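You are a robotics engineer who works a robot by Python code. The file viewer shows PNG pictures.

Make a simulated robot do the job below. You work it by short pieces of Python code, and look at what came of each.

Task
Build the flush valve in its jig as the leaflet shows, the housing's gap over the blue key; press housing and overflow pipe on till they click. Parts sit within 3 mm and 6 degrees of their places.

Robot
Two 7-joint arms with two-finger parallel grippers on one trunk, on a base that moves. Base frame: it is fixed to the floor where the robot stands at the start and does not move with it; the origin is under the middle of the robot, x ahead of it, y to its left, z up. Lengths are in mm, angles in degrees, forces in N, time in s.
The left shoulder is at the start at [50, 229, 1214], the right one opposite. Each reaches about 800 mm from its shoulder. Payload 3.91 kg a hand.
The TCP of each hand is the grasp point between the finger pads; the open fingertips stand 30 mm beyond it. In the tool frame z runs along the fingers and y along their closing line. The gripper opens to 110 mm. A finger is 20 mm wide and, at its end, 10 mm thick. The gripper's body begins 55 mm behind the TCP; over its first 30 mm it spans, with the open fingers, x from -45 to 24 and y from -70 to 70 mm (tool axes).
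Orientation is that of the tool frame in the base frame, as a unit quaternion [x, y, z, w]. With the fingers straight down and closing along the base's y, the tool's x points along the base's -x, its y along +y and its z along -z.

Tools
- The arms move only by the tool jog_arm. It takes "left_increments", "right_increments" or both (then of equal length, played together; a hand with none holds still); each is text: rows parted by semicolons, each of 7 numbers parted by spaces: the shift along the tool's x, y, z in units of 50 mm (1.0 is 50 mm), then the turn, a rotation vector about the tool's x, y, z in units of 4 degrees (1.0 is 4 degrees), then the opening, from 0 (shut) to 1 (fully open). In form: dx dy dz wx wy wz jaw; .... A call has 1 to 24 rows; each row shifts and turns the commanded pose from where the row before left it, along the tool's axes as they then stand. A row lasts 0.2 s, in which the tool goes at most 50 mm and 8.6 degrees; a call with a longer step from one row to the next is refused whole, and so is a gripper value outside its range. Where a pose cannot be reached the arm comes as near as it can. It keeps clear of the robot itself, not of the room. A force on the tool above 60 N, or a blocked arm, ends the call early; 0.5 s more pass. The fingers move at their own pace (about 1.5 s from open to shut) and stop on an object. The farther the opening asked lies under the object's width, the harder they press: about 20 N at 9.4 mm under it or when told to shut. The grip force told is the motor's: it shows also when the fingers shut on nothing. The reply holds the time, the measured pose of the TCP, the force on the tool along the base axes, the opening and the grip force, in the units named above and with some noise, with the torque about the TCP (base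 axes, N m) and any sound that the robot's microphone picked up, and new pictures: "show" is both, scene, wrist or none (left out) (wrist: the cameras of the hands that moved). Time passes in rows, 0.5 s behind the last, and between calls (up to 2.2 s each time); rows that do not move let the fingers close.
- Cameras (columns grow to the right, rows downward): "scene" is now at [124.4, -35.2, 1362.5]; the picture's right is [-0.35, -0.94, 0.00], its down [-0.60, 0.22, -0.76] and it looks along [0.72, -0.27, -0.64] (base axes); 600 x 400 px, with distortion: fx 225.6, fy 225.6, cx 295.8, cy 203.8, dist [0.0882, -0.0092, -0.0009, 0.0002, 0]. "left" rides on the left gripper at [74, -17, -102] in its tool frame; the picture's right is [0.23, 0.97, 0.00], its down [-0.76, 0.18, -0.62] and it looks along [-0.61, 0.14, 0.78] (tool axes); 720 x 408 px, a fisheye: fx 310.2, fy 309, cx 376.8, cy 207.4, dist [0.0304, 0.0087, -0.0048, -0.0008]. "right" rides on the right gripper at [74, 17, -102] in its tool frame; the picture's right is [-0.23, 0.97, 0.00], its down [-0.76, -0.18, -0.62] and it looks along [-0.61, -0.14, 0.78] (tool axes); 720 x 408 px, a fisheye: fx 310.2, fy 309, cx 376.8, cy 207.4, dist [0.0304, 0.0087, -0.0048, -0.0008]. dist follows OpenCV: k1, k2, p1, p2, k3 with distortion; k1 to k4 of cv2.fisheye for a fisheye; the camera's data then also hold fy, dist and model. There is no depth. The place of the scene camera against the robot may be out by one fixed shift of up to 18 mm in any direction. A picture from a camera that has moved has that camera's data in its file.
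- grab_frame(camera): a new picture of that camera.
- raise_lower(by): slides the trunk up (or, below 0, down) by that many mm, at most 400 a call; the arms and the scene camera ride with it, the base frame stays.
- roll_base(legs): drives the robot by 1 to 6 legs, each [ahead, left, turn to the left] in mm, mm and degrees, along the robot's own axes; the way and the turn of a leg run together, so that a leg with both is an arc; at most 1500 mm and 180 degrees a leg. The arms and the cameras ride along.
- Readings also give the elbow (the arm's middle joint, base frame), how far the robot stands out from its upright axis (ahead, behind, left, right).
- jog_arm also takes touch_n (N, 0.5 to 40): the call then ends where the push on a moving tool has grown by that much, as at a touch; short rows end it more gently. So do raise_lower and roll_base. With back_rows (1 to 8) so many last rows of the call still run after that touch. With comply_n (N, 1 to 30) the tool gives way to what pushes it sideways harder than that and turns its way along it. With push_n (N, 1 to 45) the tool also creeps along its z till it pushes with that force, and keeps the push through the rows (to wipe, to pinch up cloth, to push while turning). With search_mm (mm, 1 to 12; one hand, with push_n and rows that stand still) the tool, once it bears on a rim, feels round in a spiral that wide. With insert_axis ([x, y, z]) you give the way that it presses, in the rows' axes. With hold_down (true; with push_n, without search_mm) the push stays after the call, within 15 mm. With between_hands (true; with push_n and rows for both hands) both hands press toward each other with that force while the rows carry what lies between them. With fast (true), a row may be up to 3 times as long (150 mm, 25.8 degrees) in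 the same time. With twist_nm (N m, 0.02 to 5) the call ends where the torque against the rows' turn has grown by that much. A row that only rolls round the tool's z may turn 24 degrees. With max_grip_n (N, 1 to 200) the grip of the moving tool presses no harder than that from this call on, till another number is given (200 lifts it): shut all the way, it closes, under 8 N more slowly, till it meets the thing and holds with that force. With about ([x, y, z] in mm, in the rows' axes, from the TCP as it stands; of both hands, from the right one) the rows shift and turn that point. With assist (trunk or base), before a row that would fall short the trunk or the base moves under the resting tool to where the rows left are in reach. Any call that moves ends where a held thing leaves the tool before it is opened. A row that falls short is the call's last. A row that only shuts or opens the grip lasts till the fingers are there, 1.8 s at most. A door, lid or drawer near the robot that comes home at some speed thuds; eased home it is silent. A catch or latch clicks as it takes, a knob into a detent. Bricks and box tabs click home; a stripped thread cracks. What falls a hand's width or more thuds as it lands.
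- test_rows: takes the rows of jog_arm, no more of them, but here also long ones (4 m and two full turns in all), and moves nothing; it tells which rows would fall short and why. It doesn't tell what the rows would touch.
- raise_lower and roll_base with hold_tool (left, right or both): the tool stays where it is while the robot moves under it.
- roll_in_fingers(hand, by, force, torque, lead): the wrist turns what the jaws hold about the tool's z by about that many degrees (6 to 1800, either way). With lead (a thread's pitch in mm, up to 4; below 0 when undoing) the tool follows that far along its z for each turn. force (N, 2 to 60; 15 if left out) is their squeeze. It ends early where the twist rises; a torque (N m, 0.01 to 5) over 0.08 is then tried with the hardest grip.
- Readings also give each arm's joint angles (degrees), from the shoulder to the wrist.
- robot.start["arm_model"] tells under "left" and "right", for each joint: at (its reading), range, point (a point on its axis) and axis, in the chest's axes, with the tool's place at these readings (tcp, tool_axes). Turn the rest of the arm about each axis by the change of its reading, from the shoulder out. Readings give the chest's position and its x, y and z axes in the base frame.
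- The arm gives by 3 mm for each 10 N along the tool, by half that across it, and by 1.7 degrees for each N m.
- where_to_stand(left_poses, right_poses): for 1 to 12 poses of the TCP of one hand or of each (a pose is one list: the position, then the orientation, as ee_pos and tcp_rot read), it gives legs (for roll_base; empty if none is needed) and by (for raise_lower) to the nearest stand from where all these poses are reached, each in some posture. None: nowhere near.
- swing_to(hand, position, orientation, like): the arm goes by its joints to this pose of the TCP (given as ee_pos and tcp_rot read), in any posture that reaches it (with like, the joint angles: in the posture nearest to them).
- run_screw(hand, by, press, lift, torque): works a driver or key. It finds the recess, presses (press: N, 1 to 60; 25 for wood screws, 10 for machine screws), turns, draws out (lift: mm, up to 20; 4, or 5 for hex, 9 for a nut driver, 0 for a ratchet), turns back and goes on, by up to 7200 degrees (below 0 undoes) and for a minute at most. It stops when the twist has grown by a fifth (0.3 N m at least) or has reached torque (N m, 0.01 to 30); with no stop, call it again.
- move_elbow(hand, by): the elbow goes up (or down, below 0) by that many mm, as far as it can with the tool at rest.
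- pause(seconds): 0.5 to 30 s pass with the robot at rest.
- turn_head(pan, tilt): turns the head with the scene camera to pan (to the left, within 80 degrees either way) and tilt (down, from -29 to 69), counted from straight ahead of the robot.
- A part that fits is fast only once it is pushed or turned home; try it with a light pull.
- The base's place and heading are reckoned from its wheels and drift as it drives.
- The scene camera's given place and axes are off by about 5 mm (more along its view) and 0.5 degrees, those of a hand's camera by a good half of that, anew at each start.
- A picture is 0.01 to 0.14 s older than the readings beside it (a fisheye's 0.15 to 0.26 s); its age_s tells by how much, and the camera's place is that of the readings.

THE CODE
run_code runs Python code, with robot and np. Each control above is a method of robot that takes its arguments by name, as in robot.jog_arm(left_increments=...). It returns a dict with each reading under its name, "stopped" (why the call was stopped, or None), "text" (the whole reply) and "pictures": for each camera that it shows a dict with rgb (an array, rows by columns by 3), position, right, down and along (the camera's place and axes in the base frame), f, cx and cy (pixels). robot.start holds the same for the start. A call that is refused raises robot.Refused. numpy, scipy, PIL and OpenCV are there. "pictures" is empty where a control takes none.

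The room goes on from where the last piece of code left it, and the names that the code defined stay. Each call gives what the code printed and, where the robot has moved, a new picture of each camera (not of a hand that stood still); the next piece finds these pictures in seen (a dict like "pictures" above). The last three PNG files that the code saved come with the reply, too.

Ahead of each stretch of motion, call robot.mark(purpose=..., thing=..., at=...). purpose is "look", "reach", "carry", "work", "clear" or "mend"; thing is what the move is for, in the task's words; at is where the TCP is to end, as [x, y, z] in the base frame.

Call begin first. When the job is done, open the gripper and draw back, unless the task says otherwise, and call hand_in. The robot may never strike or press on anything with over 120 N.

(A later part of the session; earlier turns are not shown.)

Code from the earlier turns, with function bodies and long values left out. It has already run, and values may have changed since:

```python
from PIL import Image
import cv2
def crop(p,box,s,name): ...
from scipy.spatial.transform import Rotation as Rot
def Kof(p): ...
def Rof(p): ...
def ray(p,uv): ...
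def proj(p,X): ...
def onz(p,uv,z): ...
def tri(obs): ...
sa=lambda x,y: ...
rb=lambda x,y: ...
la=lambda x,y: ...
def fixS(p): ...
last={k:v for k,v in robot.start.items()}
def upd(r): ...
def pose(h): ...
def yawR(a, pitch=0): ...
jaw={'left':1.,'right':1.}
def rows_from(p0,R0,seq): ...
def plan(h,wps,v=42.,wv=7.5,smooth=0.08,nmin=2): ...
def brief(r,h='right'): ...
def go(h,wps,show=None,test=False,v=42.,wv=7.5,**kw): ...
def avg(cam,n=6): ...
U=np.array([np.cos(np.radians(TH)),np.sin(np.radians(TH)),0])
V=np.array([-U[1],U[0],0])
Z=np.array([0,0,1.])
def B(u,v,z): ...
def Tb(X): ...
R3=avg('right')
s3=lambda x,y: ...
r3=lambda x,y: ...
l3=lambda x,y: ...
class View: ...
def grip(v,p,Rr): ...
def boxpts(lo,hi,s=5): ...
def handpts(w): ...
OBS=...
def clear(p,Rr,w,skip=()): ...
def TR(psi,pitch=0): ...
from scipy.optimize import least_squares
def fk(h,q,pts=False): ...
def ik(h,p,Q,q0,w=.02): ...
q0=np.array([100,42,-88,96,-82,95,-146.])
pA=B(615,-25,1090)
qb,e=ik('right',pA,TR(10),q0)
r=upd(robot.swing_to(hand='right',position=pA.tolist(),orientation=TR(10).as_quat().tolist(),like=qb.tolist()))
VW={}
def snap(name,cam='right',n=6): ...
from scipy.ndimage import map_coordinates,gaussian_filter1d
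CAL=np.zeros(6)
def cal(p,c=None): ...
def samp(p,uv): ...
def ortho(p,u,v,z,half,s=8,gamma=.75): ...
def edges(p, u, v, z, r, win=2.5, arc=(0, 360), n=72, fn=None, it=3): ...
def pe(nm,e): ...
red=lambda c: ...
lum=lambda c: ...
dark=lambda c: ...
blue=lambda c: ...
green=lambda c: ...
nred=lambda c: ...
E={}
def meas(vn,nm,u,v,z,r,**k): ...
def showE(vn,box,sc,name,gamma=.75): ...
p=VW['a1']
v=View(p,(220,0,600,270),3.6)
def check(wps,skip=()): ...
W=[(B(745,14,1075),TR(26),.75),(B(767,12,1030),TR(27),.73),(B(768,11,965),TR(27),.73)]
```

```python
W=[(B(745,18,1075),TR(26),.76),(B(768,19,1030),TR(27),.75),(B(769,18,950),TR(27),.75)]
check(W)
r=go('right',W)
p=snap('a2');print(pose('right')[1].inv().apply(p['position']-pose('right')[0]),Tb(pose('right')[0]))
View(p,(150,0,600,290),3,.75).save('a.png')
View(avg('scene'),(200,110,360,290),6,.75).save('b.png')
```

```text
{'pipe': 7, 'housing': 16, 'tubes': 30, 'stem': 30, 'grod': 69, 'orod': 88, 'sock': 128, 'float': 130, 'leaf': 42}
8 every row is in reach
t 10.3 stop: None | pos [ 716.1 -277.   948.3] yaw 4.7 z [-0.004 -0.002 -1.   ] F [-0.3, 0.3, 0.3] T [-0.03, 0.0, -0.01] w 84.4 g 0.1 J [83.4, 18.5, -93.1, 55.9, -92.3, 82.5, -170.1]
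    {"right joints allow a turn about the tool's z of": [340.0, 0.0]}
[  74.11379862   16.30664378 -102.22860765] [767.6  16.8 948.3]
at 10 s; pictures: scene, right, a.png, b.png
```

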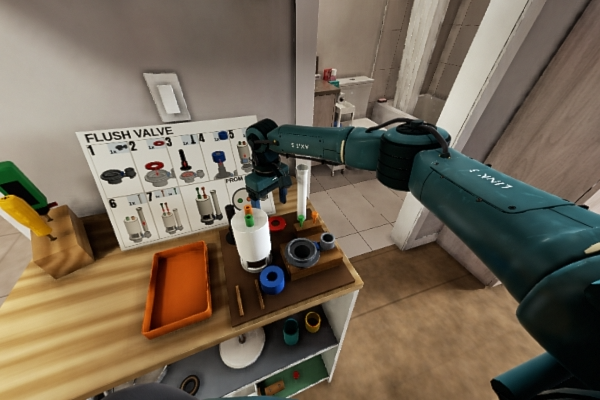

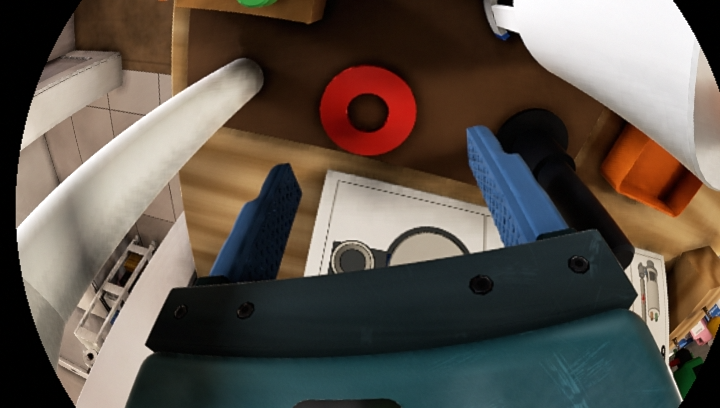

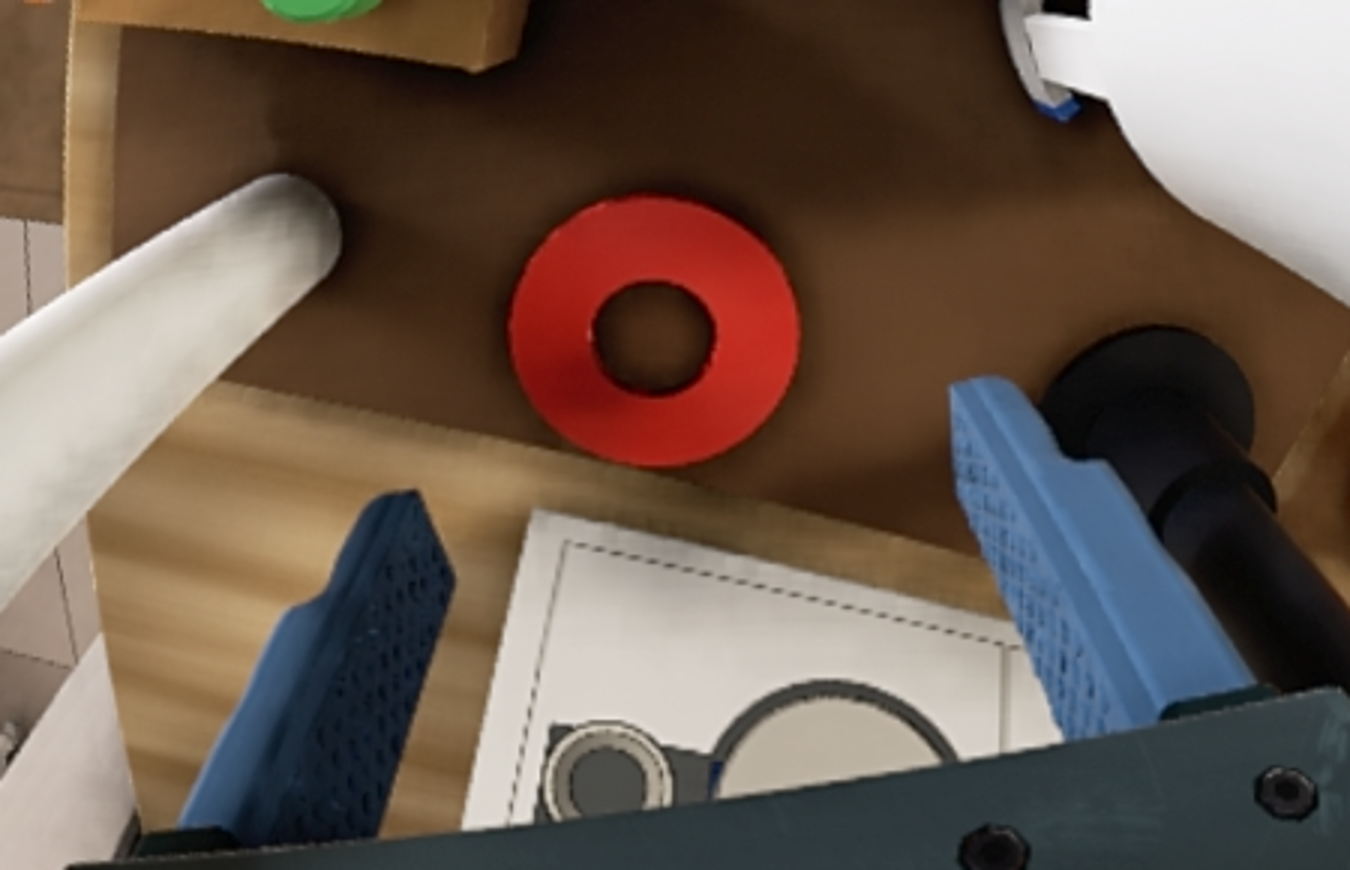

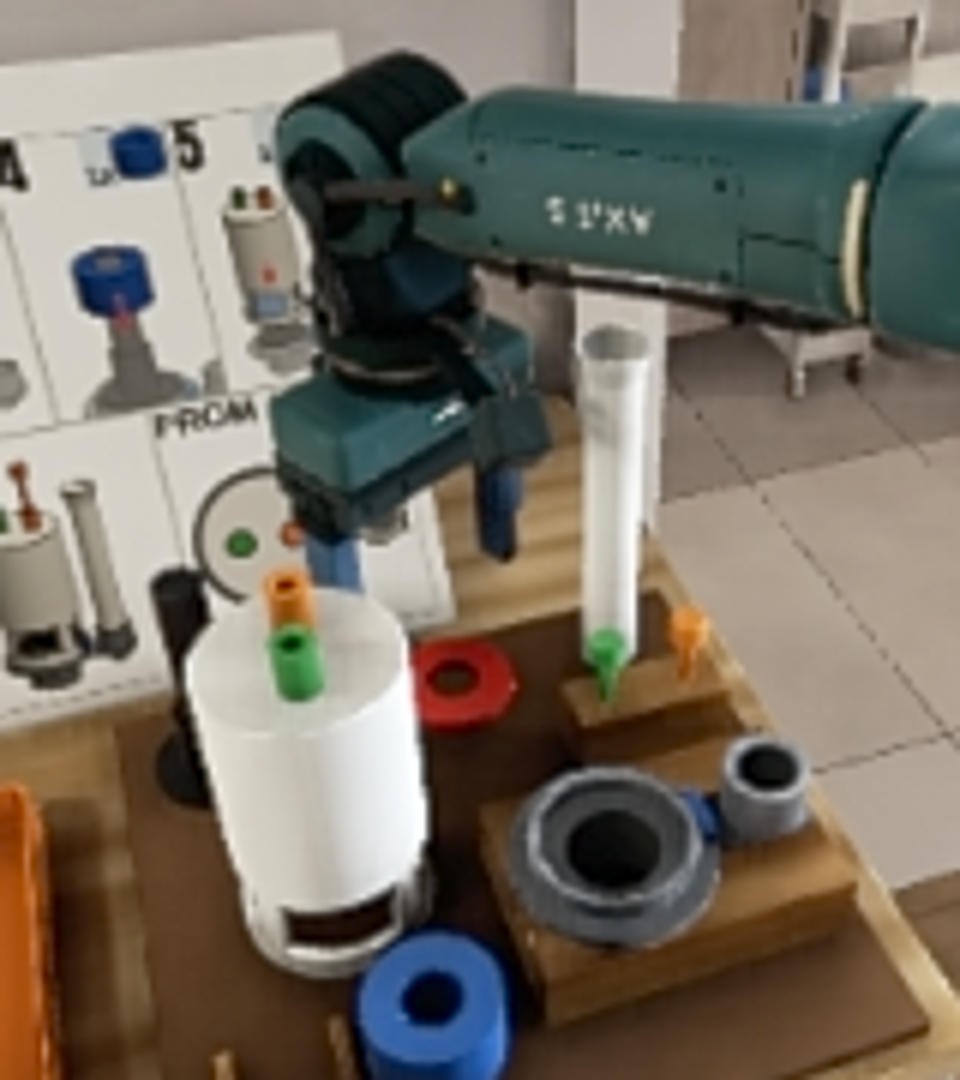

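```python
meas('a2','seal_i',770,9,860,13,fn=nred,win=4)
meas('a2','seal_o',770,9,860,31,fn=red,win=4,arc=(-85,140))
meas('a2','seal_near',770,9,860,31,fn=red,win=4,arc=(120,290))
meas('a1','seal_o',772,9.8,860,31,fn=red,win=3,arc=(-95,110))
meas('r3','seal_o',775,13,860,31,fn=red,win=3,arc=(-85,120))
E.pop(('a2','seal_near'))
def grid(p,box,sc,gamma=.7,step=5):
    v=View(p,box,sc,gamma)
    for x in range(box[0],box[2]):
        if x%step==0:
            X=(x+.5-box[0])*sc; v.d.line([X,0,X,6],fill='yellow')
            if x%10==0:v.d.text((X-8,8),str(x),fill='yellow')
            for y in range(box[1],box[3]):
                if y%step==0: Y=(y+.5-box[1])*sc; v.d.point([(X,Y),(X+1,Y),(X,Y+1),(X+1,Y+1)],fill='yellow')
    for y in range(box[1],box[3]):
        if y%10==0: v.d.text((2,(y+.5-box[1])*sc-5),str(y),fill='yellow')
    return v.im
def tile(ims,name,cols=2):
    w=max(i.width for i in ims);h=max(i.height for i in ims);o=Image.new('RGB',(w*cols,h*((len(ims)+cols-1)//cols)))
    for k,i in enumerate(ims): o.paste(i,(w*(k%cols),h*(k//cols)))
    o.save(name)
tile([grid(VW['a1'],(245,155,295,210),11),grid(VW['a1'],(480,115,530,170),11),grid(VW['a2'],(265,152,315,207),11),grid(VW['a2'],(455,117,505,172),11)],'a.png')
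showE('a2',(300,45,440,175),7,'b.png')
```

```text
a2 seal_i u 766.87 v 9.22 r 13.53 z 860.0 n 71 rms 0.23
a2 seal_o u 767.02 v 9.45 r 31.32 z 860.0 n 72 rms 0.13
a2 seal_near u 766.17 v 9.07 r 31.14 z 860.0 n 70 rms 0.20
a1 seal_o u 772.58 v 9.90 r 31.11 z 860.0 n 69 rms 0.19
r3 seal_o u 776.09 v 13.21 r 30.70 z 860.0 n 72 rms 0.14
at 10 s; pictures: a.png, b.png
```

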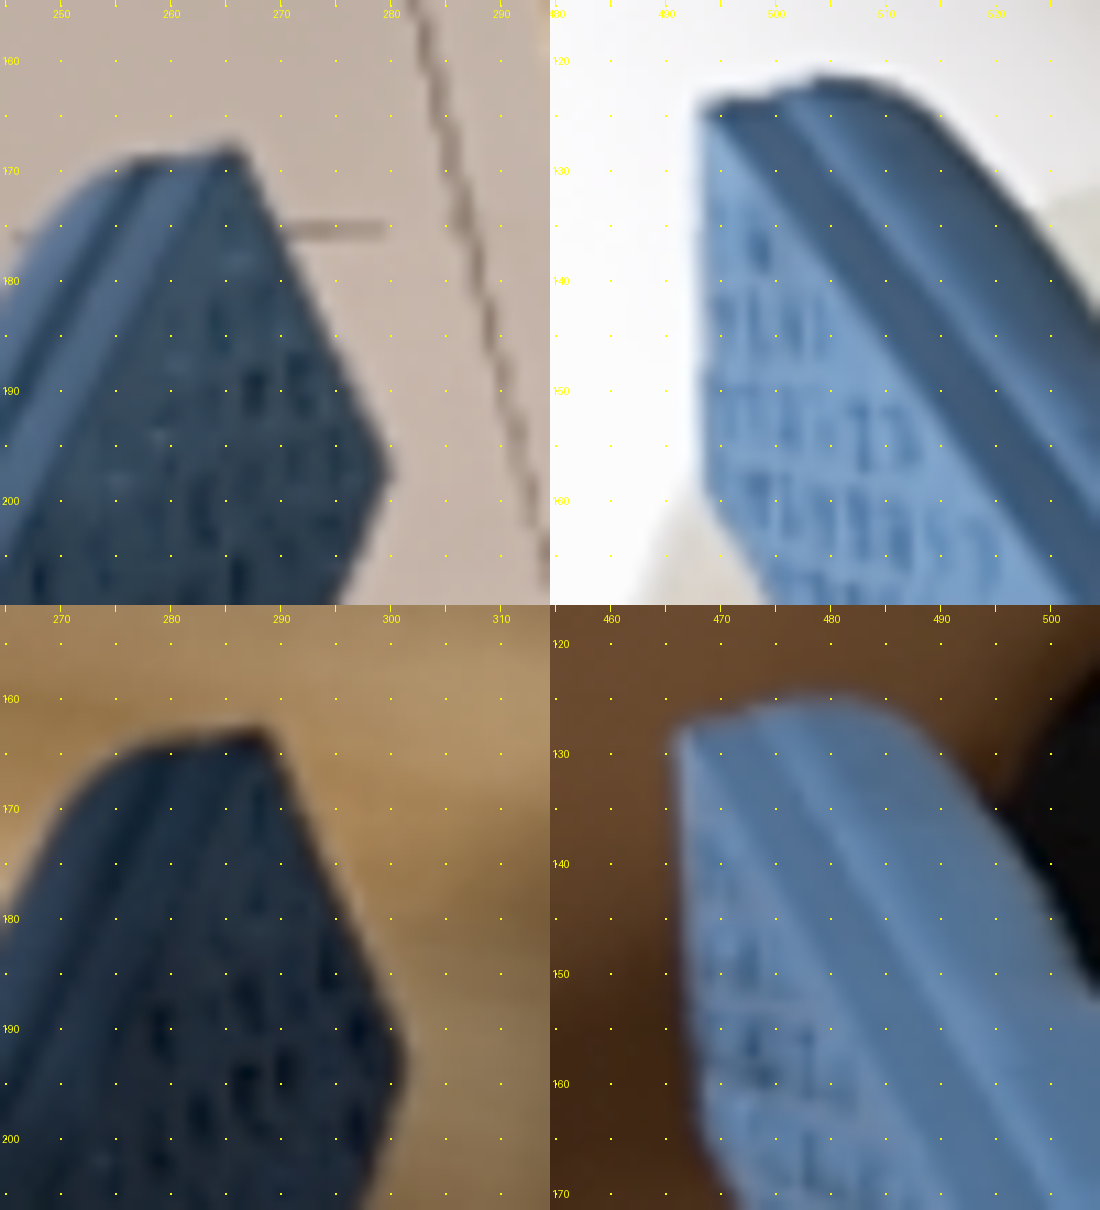

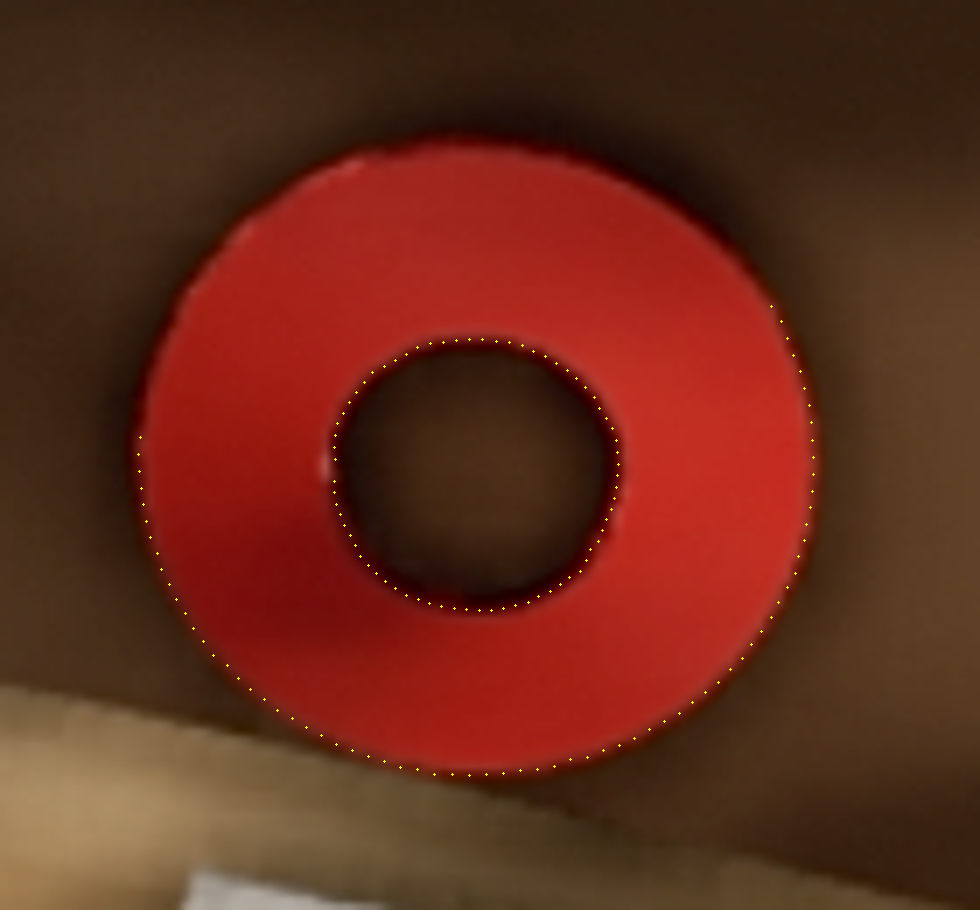

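```python
C0=np.array([73.7,17.0,-102.])
Ms=[VW[k]['tcp'][1].inv().as_matrix()@Rof(VW[k]) for k in VW]
M0=Rot.from_matrix(np.mean(Ms,0)).as_matrix();print(M0.T.round(4))
TC=dict(VW['a1']);TC['position']=C0;TC['right'],TC['down'],TC['along']=M0.T
FING=[(110,-1,1,(266,167.3)),(110,-1,-1,(280.5,197.5)),(110,1,1,(492.7,123.8)),(110,1,-1,(493.4,160)),(82.5,-1,1,(288.7,162.3)),(82.5,-1,-1,(301.7,192.5)),(82.5,1,1,(465.5,127.8)),(82.5,1,-1,(468.2,163.5))]
PT={('r3','leaf'):r3(574,718),('a1','leaf'):(220+636/3.6-.5,769/3.6-.5),('a2','leaf'):(150+533/3-.5,510/3-.5)}
PRI={}
def bundle(verbose=True):
    global CAL,FIT,DV
    names=sorted({b for a,b in E if sum(bb==b for aa,bb in E)>1});pn=sorted({b for a,b in PT});vs=sorted({a for a,b in E})
    x0=[*CAL,9.5,29.5,0]
    for n in names:
        e=[e for (a,b),e in E.items() if b==n][-1];x0+=[e['u'],e['v'],e['z'],e['r']]
    for n in pn: x0+=list(tri([(VW[a],uv) for (a,b),uv in PT.items() if b==n])[0])
    o1=9+4*len(names);o2=len(x0);x0+=[0]*(6*len(vs))
    def f(x,pr=False):
        c=x[:6];res=[c[:3]/2.,c[3:]/.25,[(x[6]-9.7)/.5,(x[7]-29.8)/.5,x[8]/.5]];tc=cal(TC,c)
        fr=np.concatenate([(proj(tc,[sx*x[6],sy*(w/2+x[8]),x[7]])-uv) for w,sy,sx,uv in FING]);res.append(fr/.6)
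        if pr: print('finger res',fr.round(1))
        cams={}
        for i,a in enumerate(vs):
            d=x[o2+6*i:o2+6*i+6];cams[a]=cal(VW[a],c+d);res+=[d[:3]/.5,d[3:]/.06]
        for i,n in enumerate(names):
            u,v,z,r=x[9+4*i:13+4*i]
            for j,(m,s) in PRI.get(n,{}).items(): res.append([(x[9+4*i+j]-m)/s])
            for (a,b),e in E.items():
                if b==n:
                    X=onz(cams[a],e['px'],z);dist=np.linalg.norm(X[0]-cams[a]['position'])/310
                    res.append((np.hypot(X@U-u,X@V-v)-r)/dist/(.2*np.sqrt(len(X))))
        for i,n in enumerate(pn):
            for (a,b),uv in PT.items():
                if b==n: res.append((proj(cams[a],x[o1+3*i:o1+3*i+3])-uv)/.6)
        return np.concatenate(res)
    s=least_squares(f,np.array(x0,float));x=s.x;sd=np.sqrt(np.diag(np.linalg.inv(s.jac.T@s.jac)));f(x,verbose)
    CAL=x[:6];print('cost',round(s.cost,1),'CAL',x[:9].round(2),sd[:9].round(2),'cam in tool',cal(TC)['position'].round(2))
    FIT={n:x[9+4*i:13+4*i] for i,n in enumerate(names)};DV={a:x[o2+6*i:o2+6*i+6] for i,a in enumerate(vs)}
    for i,n in enumerate(names): print(n,FIT[n].round(2),sd[9+4*i:13+4*i].round(2))
    for i,n in enumerate(pn): print(n,Tb(x[o1+3*i:o1+3*i+3]))
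    if verbose:
        for a in vs: print(a,DV[a].round(2))
bundle()
```

```text
[[-2.263e-01  9.741e-01 -6.000e-04]
 [-7.613e-01 -1.773e-01 -6.236e-01]
 [-6.076e-01 -1.407e-01  7.817e-01]]
finger res [-0.7  0.5 -0.6  0.2  0.4 -0.3  0.5 -0.9  0.8 -0.2  1.3  0.7 -0.8  0.1
 -0.8 -0.1]
cost 30.0 CAL [-0.19 -0.93  2.21 -0.   -0.12 -0.63  9.74 29.65  1.43] [0.39 0.5  1.1  0.14 0.13 0.11 0.13 0.49 0.36] cam in tool [ 73.1   16.66 -99.69]
float_i [580.17  69.84 895.8   12.03] [0.88 0.87 2.33 0.19]
rim_i [614.37 -17.42 911.17  30.63] [0.95 0.52 2.11 0.23]
seal_i [764.18   7.76 867.87  12.66] [1.18 0.56 2.3  0.16]
seal_o [763.51   7.71 869.92  29.49] [1.4  0.58 2.88 0.43]
sock_i [613.39 -84.54 924.79  12.99] [0.91 0.53 1.92 0.17]
sock_o [613.41 -84.21 926.16  17.81] [1.   0.55 2.05 0.29]
leaf [819.4  -9.9 855.1]
a1 [ 0.18 -0.4  -0.1   0.05  0.02 -0.  ]
a2 [ 0.06  0.21 -0.01 -0.01  0.    0.  ]
r3 [-0.24  0.24  0.16 -0.04 -0.04  0.02]
at 10 s; pictures: none, as the robot has not moved
```

```python
FING=[(84.4 if w==82.5 else w,a,b,c) for w,a,b,c in FING]
a1=lambda x,y:(280+x/5-.5,y/5-.5); r4=lambda x,y:(390+x/6-.5,70+y/6-.5); a2=lambda x,y:(150+x/3-.5,y/3-.5)
PT.update({('a1','matBR'):a1(185,1028),('r3','matBR'):r4(177,977),('a1','blk'):a1(488,821),('a2','blk'):a2(477,72),('a1','blk2'):a1(142,712),('r3','blk2'):r4(181,746)})
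bundle()
p=cal(VW['a2'])
for z in (860,865,870):
    e=E[('a2','seal_o')];X=onz(p,e['px'],z);print(z,least_squares(lambda x:np.hypot(X@U-x[0],X@V-x[1])-x[2],[765,8,30]).x.round(2))
```

```text
finger res [-0.   0.4 -0.   0.1 -0.4 -0.2 -0.2 -0.8 -0.  -0.   0.5  0.8  0.1 -0.1
  0.1 -0.2]
cost 20.9 CAL [-0.28 -1.07  3.46  0.   -0.09 -0.63  9.66 29.59  0.54] [0.39 0.49 1.11 0.14 0.13 0.11 0.13 0.49 0.36] cam in tool [ 72.47  16.43 -98.63]
float_i [580.8   69.9  894.73  12.03] [0.88 0.87 2.32 0.18]
rim_i [615.04 -17.38 910.06  30.63] [0.95 0.52 2.1  0.22]
seal_i [764.8    7.88 866.84  12.66] [1.17 0.56 2.28 0.16]
seal_o [764.12   7.83 868.92  29.48] [1.38 0.58 2.84 0.42]
sock_i [614.08 -84.52 923.64  12.99] [0.91 0.53 1.92 0.17]
sock_o [614.1  -84.19 925.02  17.81] [1.   0.55 2.04 0.29]
blk [715.5 -31.6 894. ]
blk2 [ 684.2 -104.3  894.1]
leaf [820.   -9.8 854.1]
matBR [ 797.4 -118.7  858.8]
a1 [ 0.19 -0.39 -0.1   0.06  0.02 -0.  ]
a2 [ 0.03  0.21 -0.01 -0.01 -0.    0.  ]
r3 [-0.21  0.23  0.14 -0.05 -0.03  0.01]
860 [767.37   8.3   30.81]
865 [765.46   8.02  29.99]
870 [763.55   7.75  29.17]
at 10 s; pictures: none, as the robot has not moved
```

```python
def tcp_cam(p):
    Rr=Rot.from_matrix(Rof(p)@M0.T);return p['position']-Rr.apply(C0),Rr
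def state(p):
    a,A=tcp_cam(p);print('tcp read',Tb(pose('right')[0]),'from cam',Tb(a),'z',(A.as_matrix()[:,2]@np.array([U,V,Z]).T).round(4))
r=go('right',[(B(764.5,11.5,902),TR(26.5),.75)],v=20)
p=snap('a3');state(p)
meas('a3','seal_i',765.5,8,864,13,fn=nred,win=3)
meas('a3','seal_o',765.5,8,864,30,fn=red,win=3,arc=(-75,130))
bundle()
showE('a3',(220,40,540,280),4,'a.png')
View(avg('scene'),(200,110,360,290),6,.75).save('b.png')
```

```text
t 11.6 stop: None | pos [ 712.5 -280.8  903.8] yaw 4.1 z [ 0.002  0.006 -1.   ] F [-0.5, 0.4, 0.4] T [0.03, 0.03, 0.0] w 84.4 g 0.0 J [79.1, 18.4, -94.0, 54.0, -93.8, 77.8, -170.9]
    {"right joints allow a turn about the tool's z of": [340.0, 0.0]}
tcp read [765.7  11.9 903.8] from cam [764.   10.3 903.9] z [ 0.0013  0.0037 -1.    ]
a3 seal_i u 765.18 v 7.13 r 13.21 z 864.0 n 65 rms 0.12
a3 seal_o u 765.17 v 7.22 r 30.48 z 864.0 n 72 rms 0.15
finger res [-0.   0.4 -0.   0.1 -0.4 -0.2 -0.2 -0.8 -0.  -0.   0.5  0.8  0.1 -0.1
  0.1 -0.2]
cost 27.2 CAL [-0.03 -0.82  3.59  0.11 -0.18 -0.65  9.65 29.6   0.52] [0.34 0.45 1.1  0.12 0.11 0.1  0.13 0.49 0.36] cam in tool [ 72.15  16.61 -98.68]
float_i [580.51  69.63 894.3   12.03] [0.83 0.83 2.22 0.18]
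rim_i [614.72 -17.69 909.67  30.64] [0.92 0.46 2.01 0.22]
seal_i [764.41   7.38 866.39  12.83] [1.   0.43 1.89 0.14]
seal_o [764.08   7.4  867.3   29.73] [1.09 0.44 2.08 0.34]
sock_i [613.75 -84.85 923.32  12.99] [0.88 0.47 1.83 0.17]
sock_o [613.78 -84.53 924.65  17.83] [0.98 0.48 1.95 0.29]
blk [715.  -32.1 893.7]
blk2 [ 683.9 -104.7  893.7]
leaf [820.  -10.3 852.9]
matBR [ 797.  -119.3  858.2]
a1 [ 0.09 -0.5  -0.07  0.06  0.02 -0.01]
a2 [-0.21 -0.21 -0.23  0.01 -0.01 -0.  ]
a3 [ 0.33  0.48  0.25 -0.02  0.01  0.  ]
r3 [-0.22  0.29  0.11 -0.05 -0.04  0.02]
at 12 s; pictures: scene, right, a.png, b.png
```

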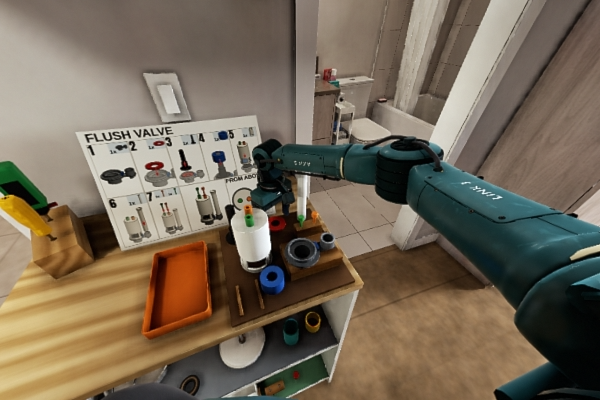

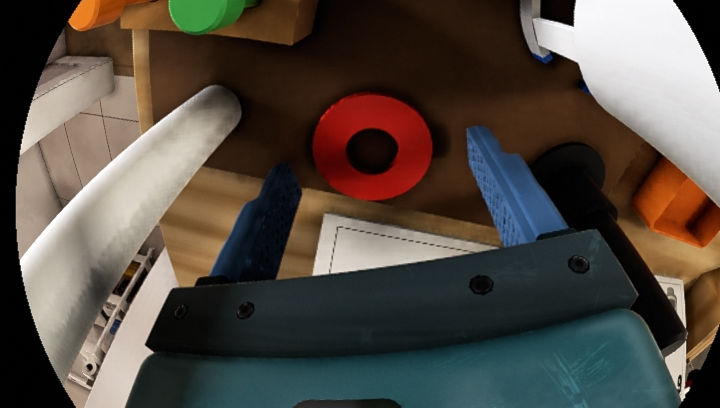

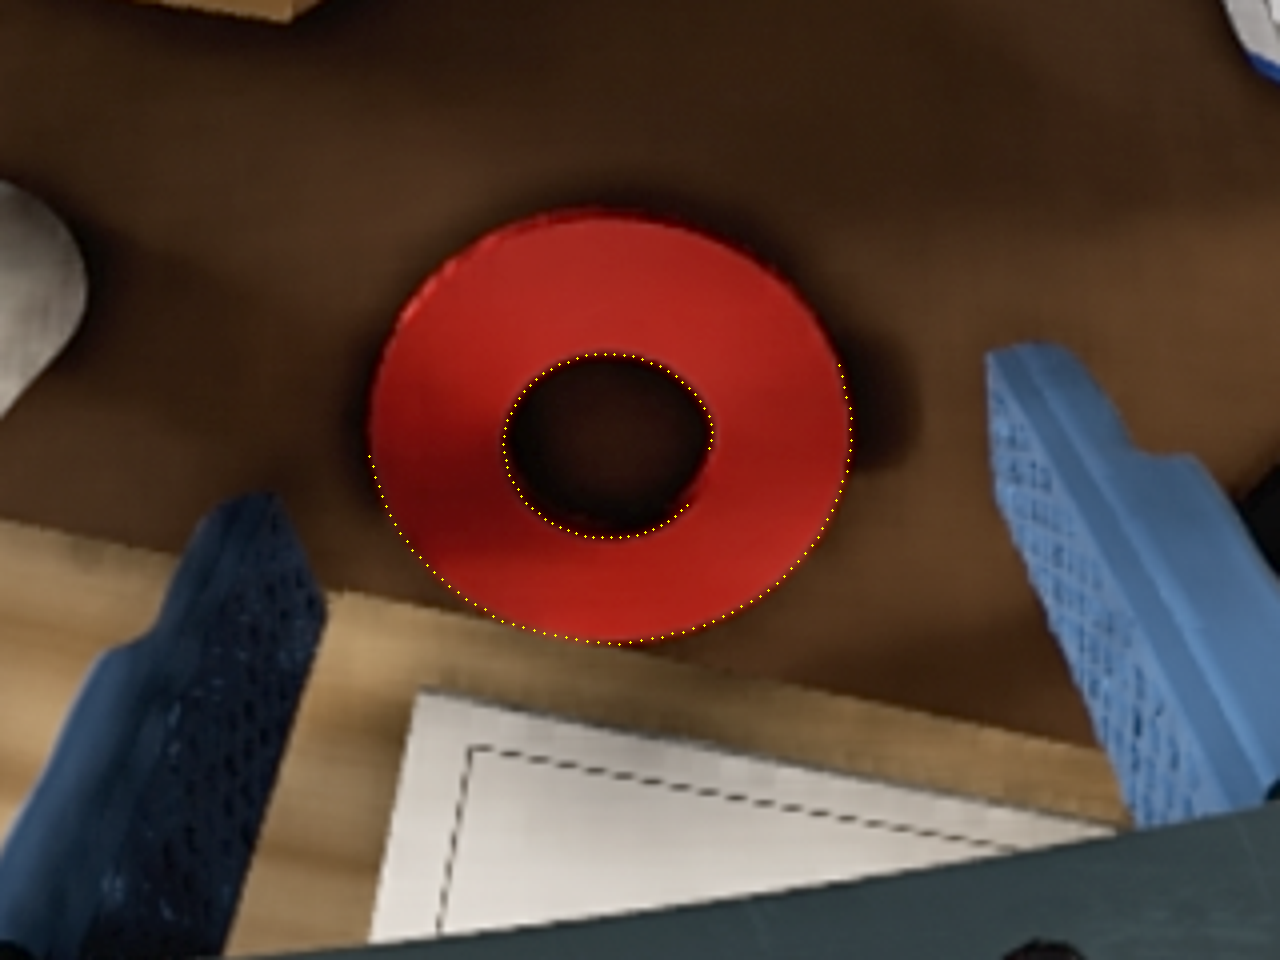

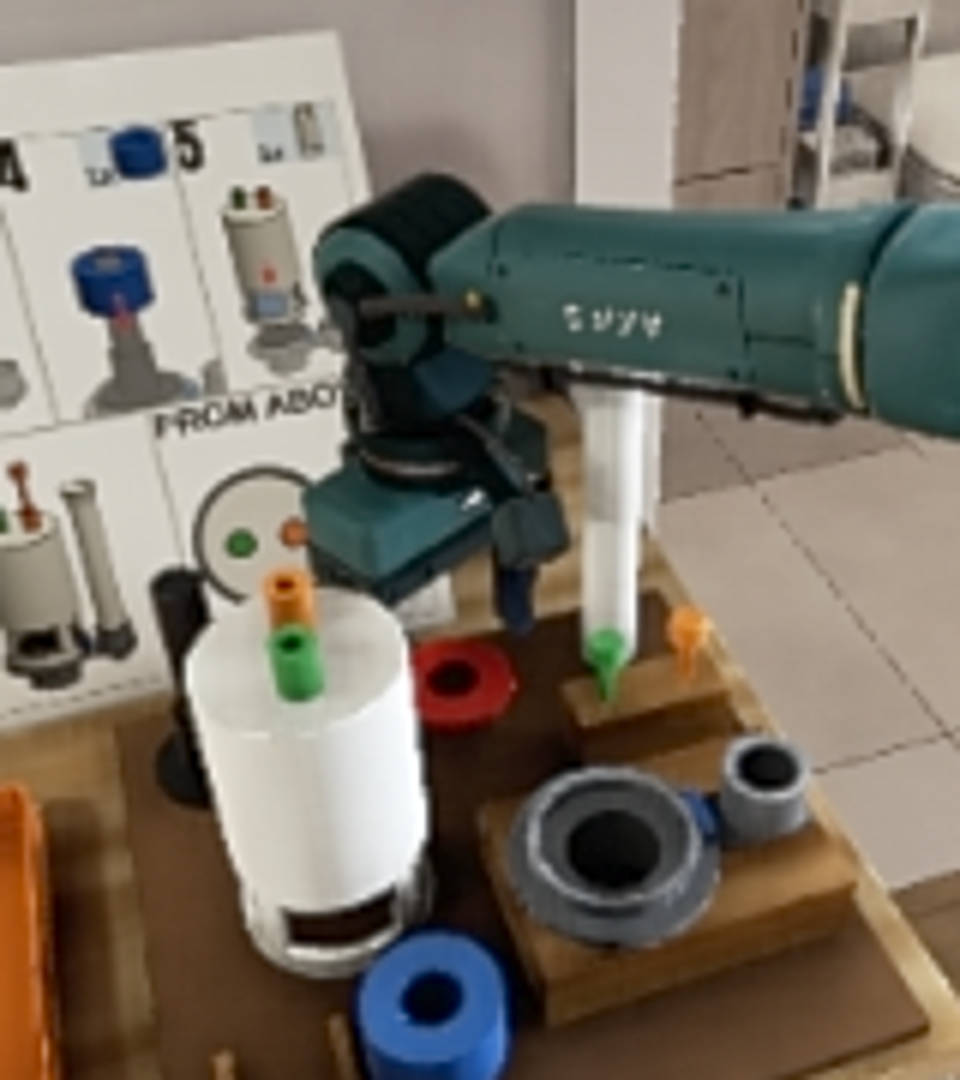

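```python
def sync(p=None):
    if p is None: p=robot.grab_frame(camera='right')['pictures']['right']
    a,A=tcp_cam(p);last['right_ee_pos']=a.round(2).tolist();last['right_tcp_rot']=A.as_quat().tolist();return a,A
def st():
    a,A=sync();M=np.array([U,V,Z])@A.as_matrix();print('TCP',Tb(a),'psi %.2f'%np.degrees(np.arctan2(-M[1,0],-M[0,0])),'z',M[:,2].round(4))
def jr(steps,j=None,**kw):
    # steps: tool-frame (dx,dy,dz[,wx,wy,wz]) in mm, deg
    j=jaw['right'] if j is None else j
    rows=[]
    for s in steps:
        s=list(s)+[0]*(6-len(s)) if len(s)<6 else list(s)
        jj=s[6] if len(s)>6 else j
        rows.append(' '.join('%.4f'%x for x in [s[0]/50,s[1]/50,s[2]/50,s[3]/4,s[4]/4,s[5]/4,jj]))
    r=upd(robot.jog_arm(right_increments=';'.join(rows),**kw));jaw['right']=jj;brief(r);st();return r
r=jr([(.3,-.7,4),(.3,-.7,3)]+[(0,0,1.3)]*11+[(0,0,-.8)],touch_n=3,back_rows=1)
print(r['text'])
```

```text
t 14.2 stop: None | pos [ 712.2 -281.8  891.4] yaw 4.1 z [ 0.004  0.004 -1.   ] F [-0.9, 0.1, 0.3] T [-0.01, 0.02, 0.0] w 84.4 g 0.1 J [78.0, 17.8, -94.3, 52.7, -94.2, 76.6, -171.5]
    {"right joints allow a turn about the tool's z of": [340.0, 0.0], 'a touch in row 8; it went on from row 14': ''}
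TCP [764.3  10.7 891.9] psi 26.47 z [ 6.0e-04  5.2e-03 -1.0e+00]
time_s: 14.2
left_ee_pos: [542.9, 221.3, 1146.6]
left_tcp_rot: [0.201, 0.98, -0.001, -0.002]
left_ft_force: [-0.3, -0.2, -0.5]
left_ft_torque: [-0.01, 0.01, -0.02]
left_gripper_width: 110.1
left_finger_force: 0.1
left_joint angles: [104.5, 73.6, -70.8, 143.8, -59.6, 105.4, -104.8]
left_elbow: [569.2, 510.1, 1248.3]
right_ee_pos: [712.2, -281.8, 891.4]
right_tcp_rot: [-0.036, 0.999, 0.002, 0.002]
right_ft_force: [-0.9, 0.1, 0.3]
right_ft_torque: [-0.01, 0.02, 0.0]
right_gripper_width: 84.4
right_finger_force: 0.1
right_joint angles: [78.0, 17.8, -94.3, 52.7, -94.2, 76.6, -171.5]
right_elbow: [422.0, -325.6, 1153.8]
right joints allow a turn about the tool's z of: [340.0, 0.0]
a touch in row 8; it went on from row 14
trunk travel left (down, up): [-435.0, 68.0]
robot x, y, heading: [227.1, 87.8, -22.9]
stands out: [640.0, 295.0, 581.0, 369.0]
chest position: [224.9, 88.6, 1215.2]
chest axes: [[0.9198, -0.3924, 0.0], [0.3924, 0.9198, 0.0], [0.0, 0.0, 1.0]]
head pan, tilt: [-20.3, 40.1]
at 14 s; pictures: scene, right
```

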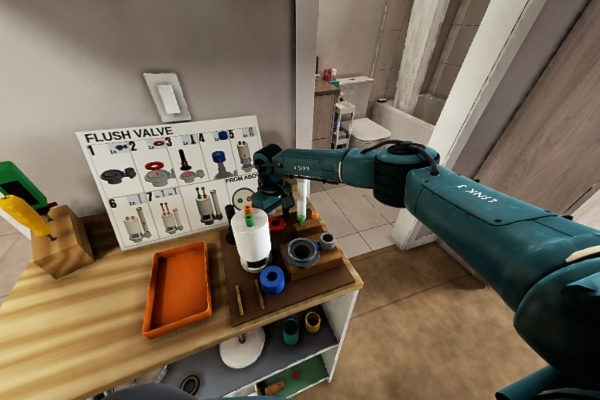

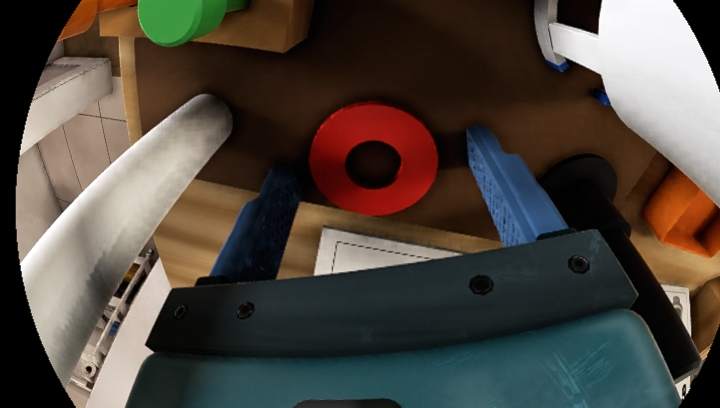

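```python
p=snap('a4')
meas('a4','seal_i',764.5,7.4,866,13,fn=nred,win=2)
meas('a4','seal_o',764.5,7.4,866,30,fn=red,win=2,arc=(-70,125))
PRI['seal_o']={2:(866,.7)};PRI['seal_i']={2:(865.7,.7)}
bundle()
r=jr([(0,0,0)],j=0,max_grip_n=10)
p=snap('a5')
pe('held',edges(cal(p),763,10,866,13,fn=nred,win=3));pe('held',edges(cal(p),763,10,866,30,fn=red,win=3,arc=(-40,95)))
View(p,(220,40,540,280),4,.7).save('a.png')
```

```text
a4 seal_i u 764.98 v 8.34 r 13.15 z 866.0 n 65 rms 0.09
a4 seal_o u 764.91 v 8.42 r 30.20 z 866.0 n 72 rms 0.13
finger res [-0.1  0.4 -0.1  0.2 -0.3 -0.2 -0.1 -0.8  0.  -0.   0.6  0.8  0.1 -0.1
  0.  -0.2]
cost 31.8 CAL [-0.19 -0.93  4.19  0.12 -0.12 -0.64  9.62 29.7   0.36] [0.32 0.42 0.89 0.11 0.1  0.1  0.13 0.48 0.31] cam in tool [ 71.91  16.39 -98.15]
float_i [580.74  69.91 893.67  12.04] [0.78 0.8  1.94 0.18]
rim_i [615.02 -17.47 908.97  30.65] [0.86 0.44 1.71 0.22]
seal_i [764.73   7.72 865.83  12.92] [0.54 0.34 0.6  0.1 ]
seal_o [764.62   7.81 866.14  29.88] [0.56 0.35 0.6  0.21]
sock_i [614.08 -84.69 922.58  13.  ] [0.81 0.44 1.52 0.17]
sock_o [614.1  -84.36 923.92  17.84] [0.92 0.45 1.65 0.29]
blk [715.3 -31.8 893.1]
blk2 [ 684.2 -104.5  892.9]
leaf [820.5  -9.9 852.1]
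matBR [ 797.5 -119.   857.3]
a1 [ 0.16 -0.48 -0.09  0.06  0.02 -0.  ]
a2 [-0.01 -0.06 -0.32  0.01 -0.    0.  ]
a3 [ 0.56  0.56  0.21 -0.02  0.02  0.01]
a4 [-0.48 -0.32  0.25  0.01 -0.02 -0.  ]
r3 [-0.25  0.28  0.12 -0.05 -0.04  0.01]
t 15.8 stop: None | pos [ 712.3 -282.   891.7] yaw 4.1 z [ 0.006  0.004 -1.   ] F [0.0, -0.2, 0.5] T [0.04, 0.01, -0.04] w 59.6 g 9.2 J [78.0, 17.8, -94.3, 52.7, -94.1, 76.6, -171.5]
    {'left_mean force': [0.18, 0.07, 0.01], 'right_mean force': [0.11, -0.05, 0.14], "right joints allow a turn about the tool's z of": [340.0, 0.0]}
TCP [764.4  10.5 892.2] psi 26.47 z [ 6.0e-04  5.6e-03 -1.0e+00]
held u 763.65 v 10.29 r 12.98 z 866.0 n 66 rms 0.14
held u 763.91 v 10.52 r 29.64 z 866.0 n 72 rms 0.15
at 16 s; pictures: scene, right, a.png
```

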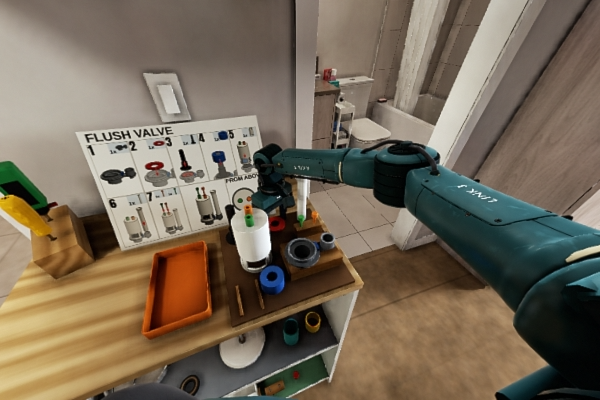

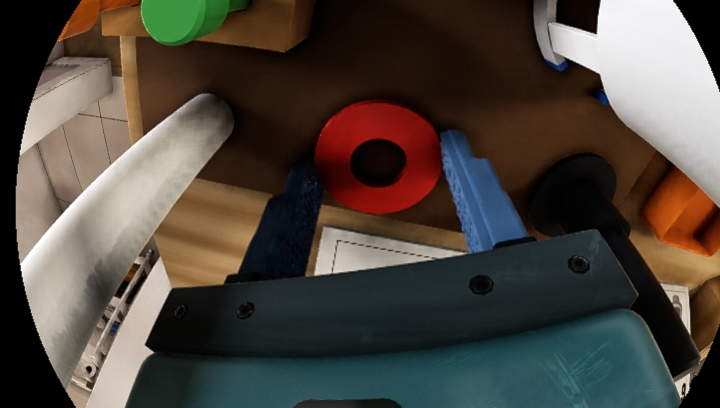

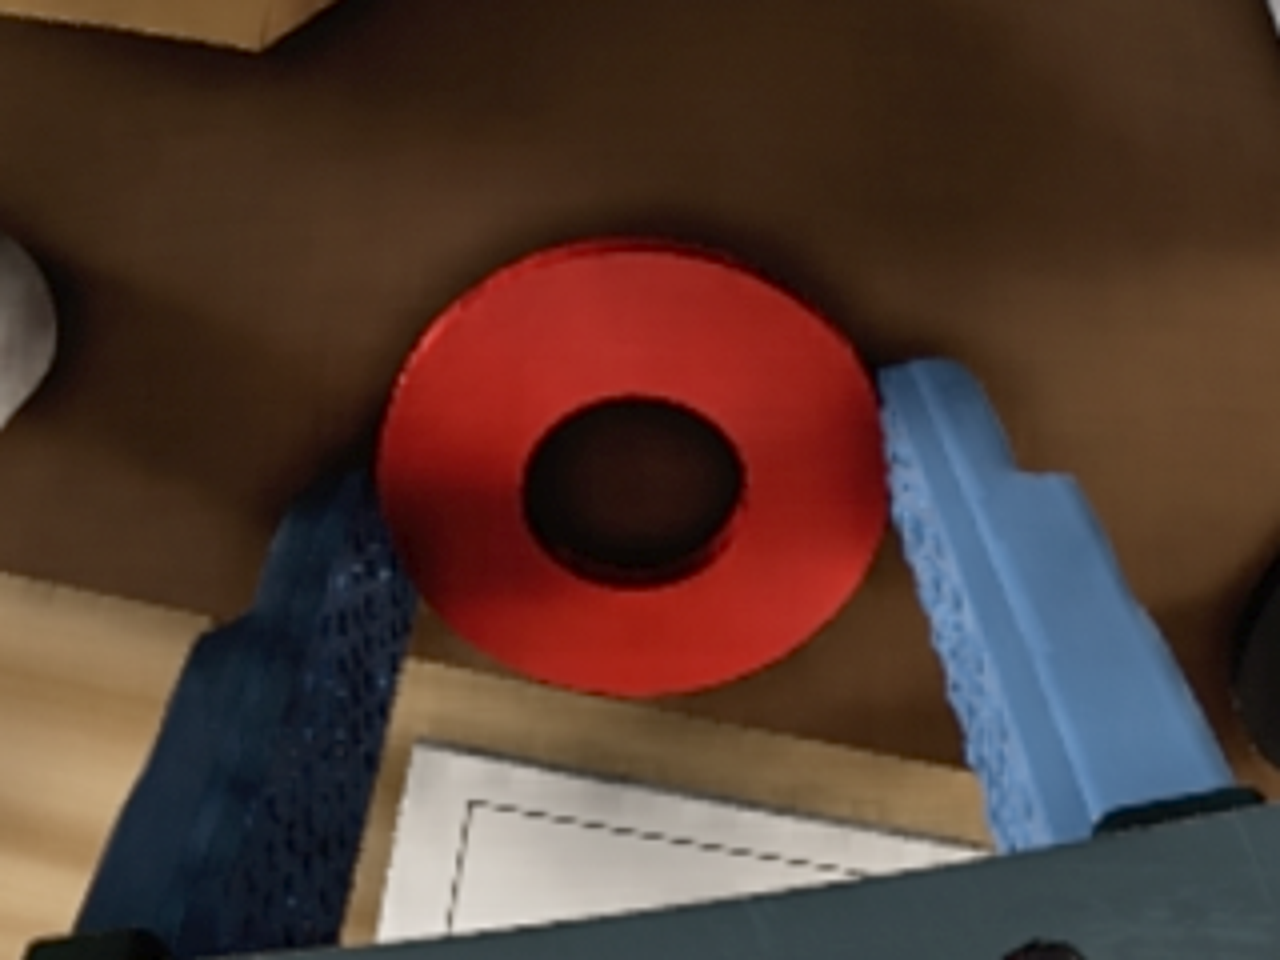

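```python
def fitc(p,px,z,r=None):
    X=onz(p,px,z);uu,vv=X@U,X@V
    if r is None: s=least_squares(lambda x:np.hypot(uu-x[0],vv-x[1])-x[2],[uu.mean(),vv.mean(),20])
    else: s=least_squares(lambda x:np.hypot(uu-x[0],vv-x[1])-r,[uu.mean(),vv.mean()])
    return s.x.round(2),np.abs(s.fun).max().round(2)
p=cal(VW['a5']);p2=cal(VW['a2'])
tile([ortho(p,757,125,865,50,6,.5),ortho(p2,757,125,865,50,6,.5),ortho(p,757,-74,861,50,6),ortho(p,690,85,865,50,6)],'a.png')
```

```text
at 16 s; pictures: a.png
```

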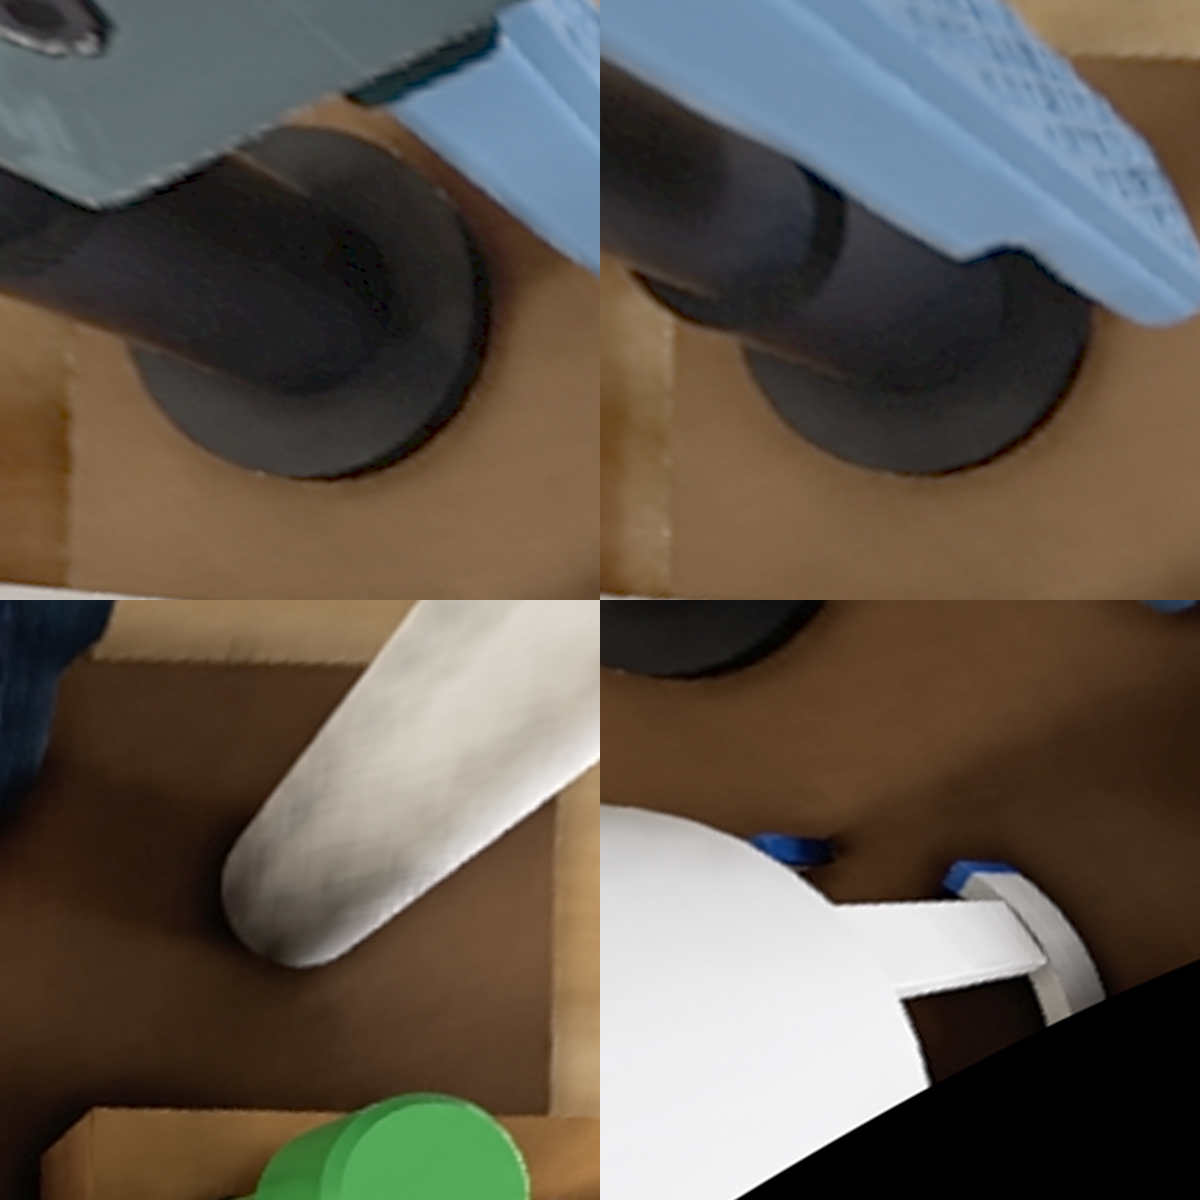

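```python
pe('pipe',edges(p,758.5,-74,861,12.5,fn=lum,arc=(70,210),win=2))
OBS.update({'pipe':(758.5,-74,16,1052),'housing':(660,90,39,1012),'tubes':(660,90,22,1030),'stem':(757,125,12,990),'grod':(701,-49,8,932),'orod':(700,-89,8,932),'sock':(614,-84.5,18,924),'float':(581,70,27,895)})
W=[(B(764,14,985),TR(26.5)),(B(715,2,1012),TR(22)),(B(650,-17,1000),TR(18)),(B(615,-17.4,962),TR(15))]
check(W)
```

```text
pipe u 759.05 v -74.08 r 13.05 z 861.0 n 71 rms 0.10
{'pipe': -5, 'housing': 5, 'tubes': 7, 'stem': 23, 'grod': 51, 'orod': 71, 'sock': 38, 'float': 67, 'leaf': 34}
8 every row is in reach
at 16 s; pictures: scene
```

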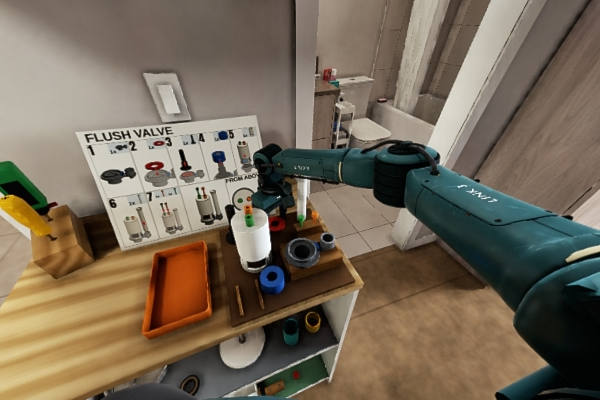

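```python
def check(wps,skip=(),w=0):
    rows,_=plan('right',wps);p,Rr=pose('right');mn={}
    for s in rows:
        x=np.array(s.split(),float)
        for t in (.33,.66,1):
            for k,d in clear(p+Rr.apply(x[:3]*50*t),Rr*Rot.from_rotvec(np.radians(4*t*x[3:6])),max(w,x[6]*110),skip).items(): mn[k]=min(mn.get(k,999),d)
        p=p+Rr.apply(x[:3]*50);Rr=Rr*Rot.from_rotvec(np.radians(4*x[3:6]))
    t=robot.test_rows(right_increments=';'.join(rows[:24]))['text'];print(mn,len(rows),t)
    return min(mn.values()) if 'every row' in t else -99
W=[(B(764,16,950),TR(26.5)),(B(764,16,1030),TR(26)),(B(715,0,1040),TR(23)),(B(635,-18,1015),TR(20)),(B(615,-17.4,960),TR(20))]
check(W,w=60)
```

```text
{'pipe': 1, 'housing': 3, 'tubes': 12, 'stem': 21, 'grod': 50, 'orod': 60, 'sock': 11, 'float': 44, 'leaf': 34} 9 every row is in reach
at 16 s; pictures: scene
```

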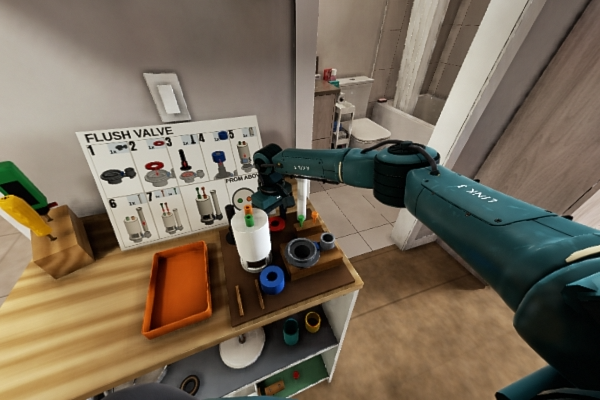

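```python
W=[(B(764,16,950),TR(26.5)),(B(764,16,1030),TR(26.5)),(B(715,0,1040),TR(30)),(B(635,-18,1015),TR(38)),(B(615,-17.4,960),TR(40))]
if check(W,w=60)>0:
    robot.mark(purpose='carry',thing='seal',at=B(615,-17.4,941).round().tolist())
    r=go('right',W,v=36);st()
    p=snap('b1')
    View(p,(220,20,540,260),4,.7).save('a.png')
    View(avg('scene'),(220,150,370,300),6,.75).save('b.png')
```

```text
{'pipe': 1, 'housing': 16, 'tubes': 29, 'stem': 21, 'grod': 42, 'orod': 59, 'sock': 19, 'float': 43, 'leaf': 34} 9 every row is in reach
t 18.4 stop: None | pos [ 563.8 -251.3  960.6] yaw 17.2 z [ 0.001 -0.006 -1.   ] F [-0.7, -1.1, -0.7] T [0.05, 0.0, -0.04] w 59.6 g 9.0 J [83.4, 44.1, -93.6, 105.3, -97.0, 83.5, -158.7]
    {"right joints allow a turn about the tool's z of": [330.0, -10.0]}
TCP [615.1 -16.8 960.3] psi 39.63 z [ 0.0026 -0.0054 -1.    ]
at 18 s; pictures: scene, right, a.png, b.png
```

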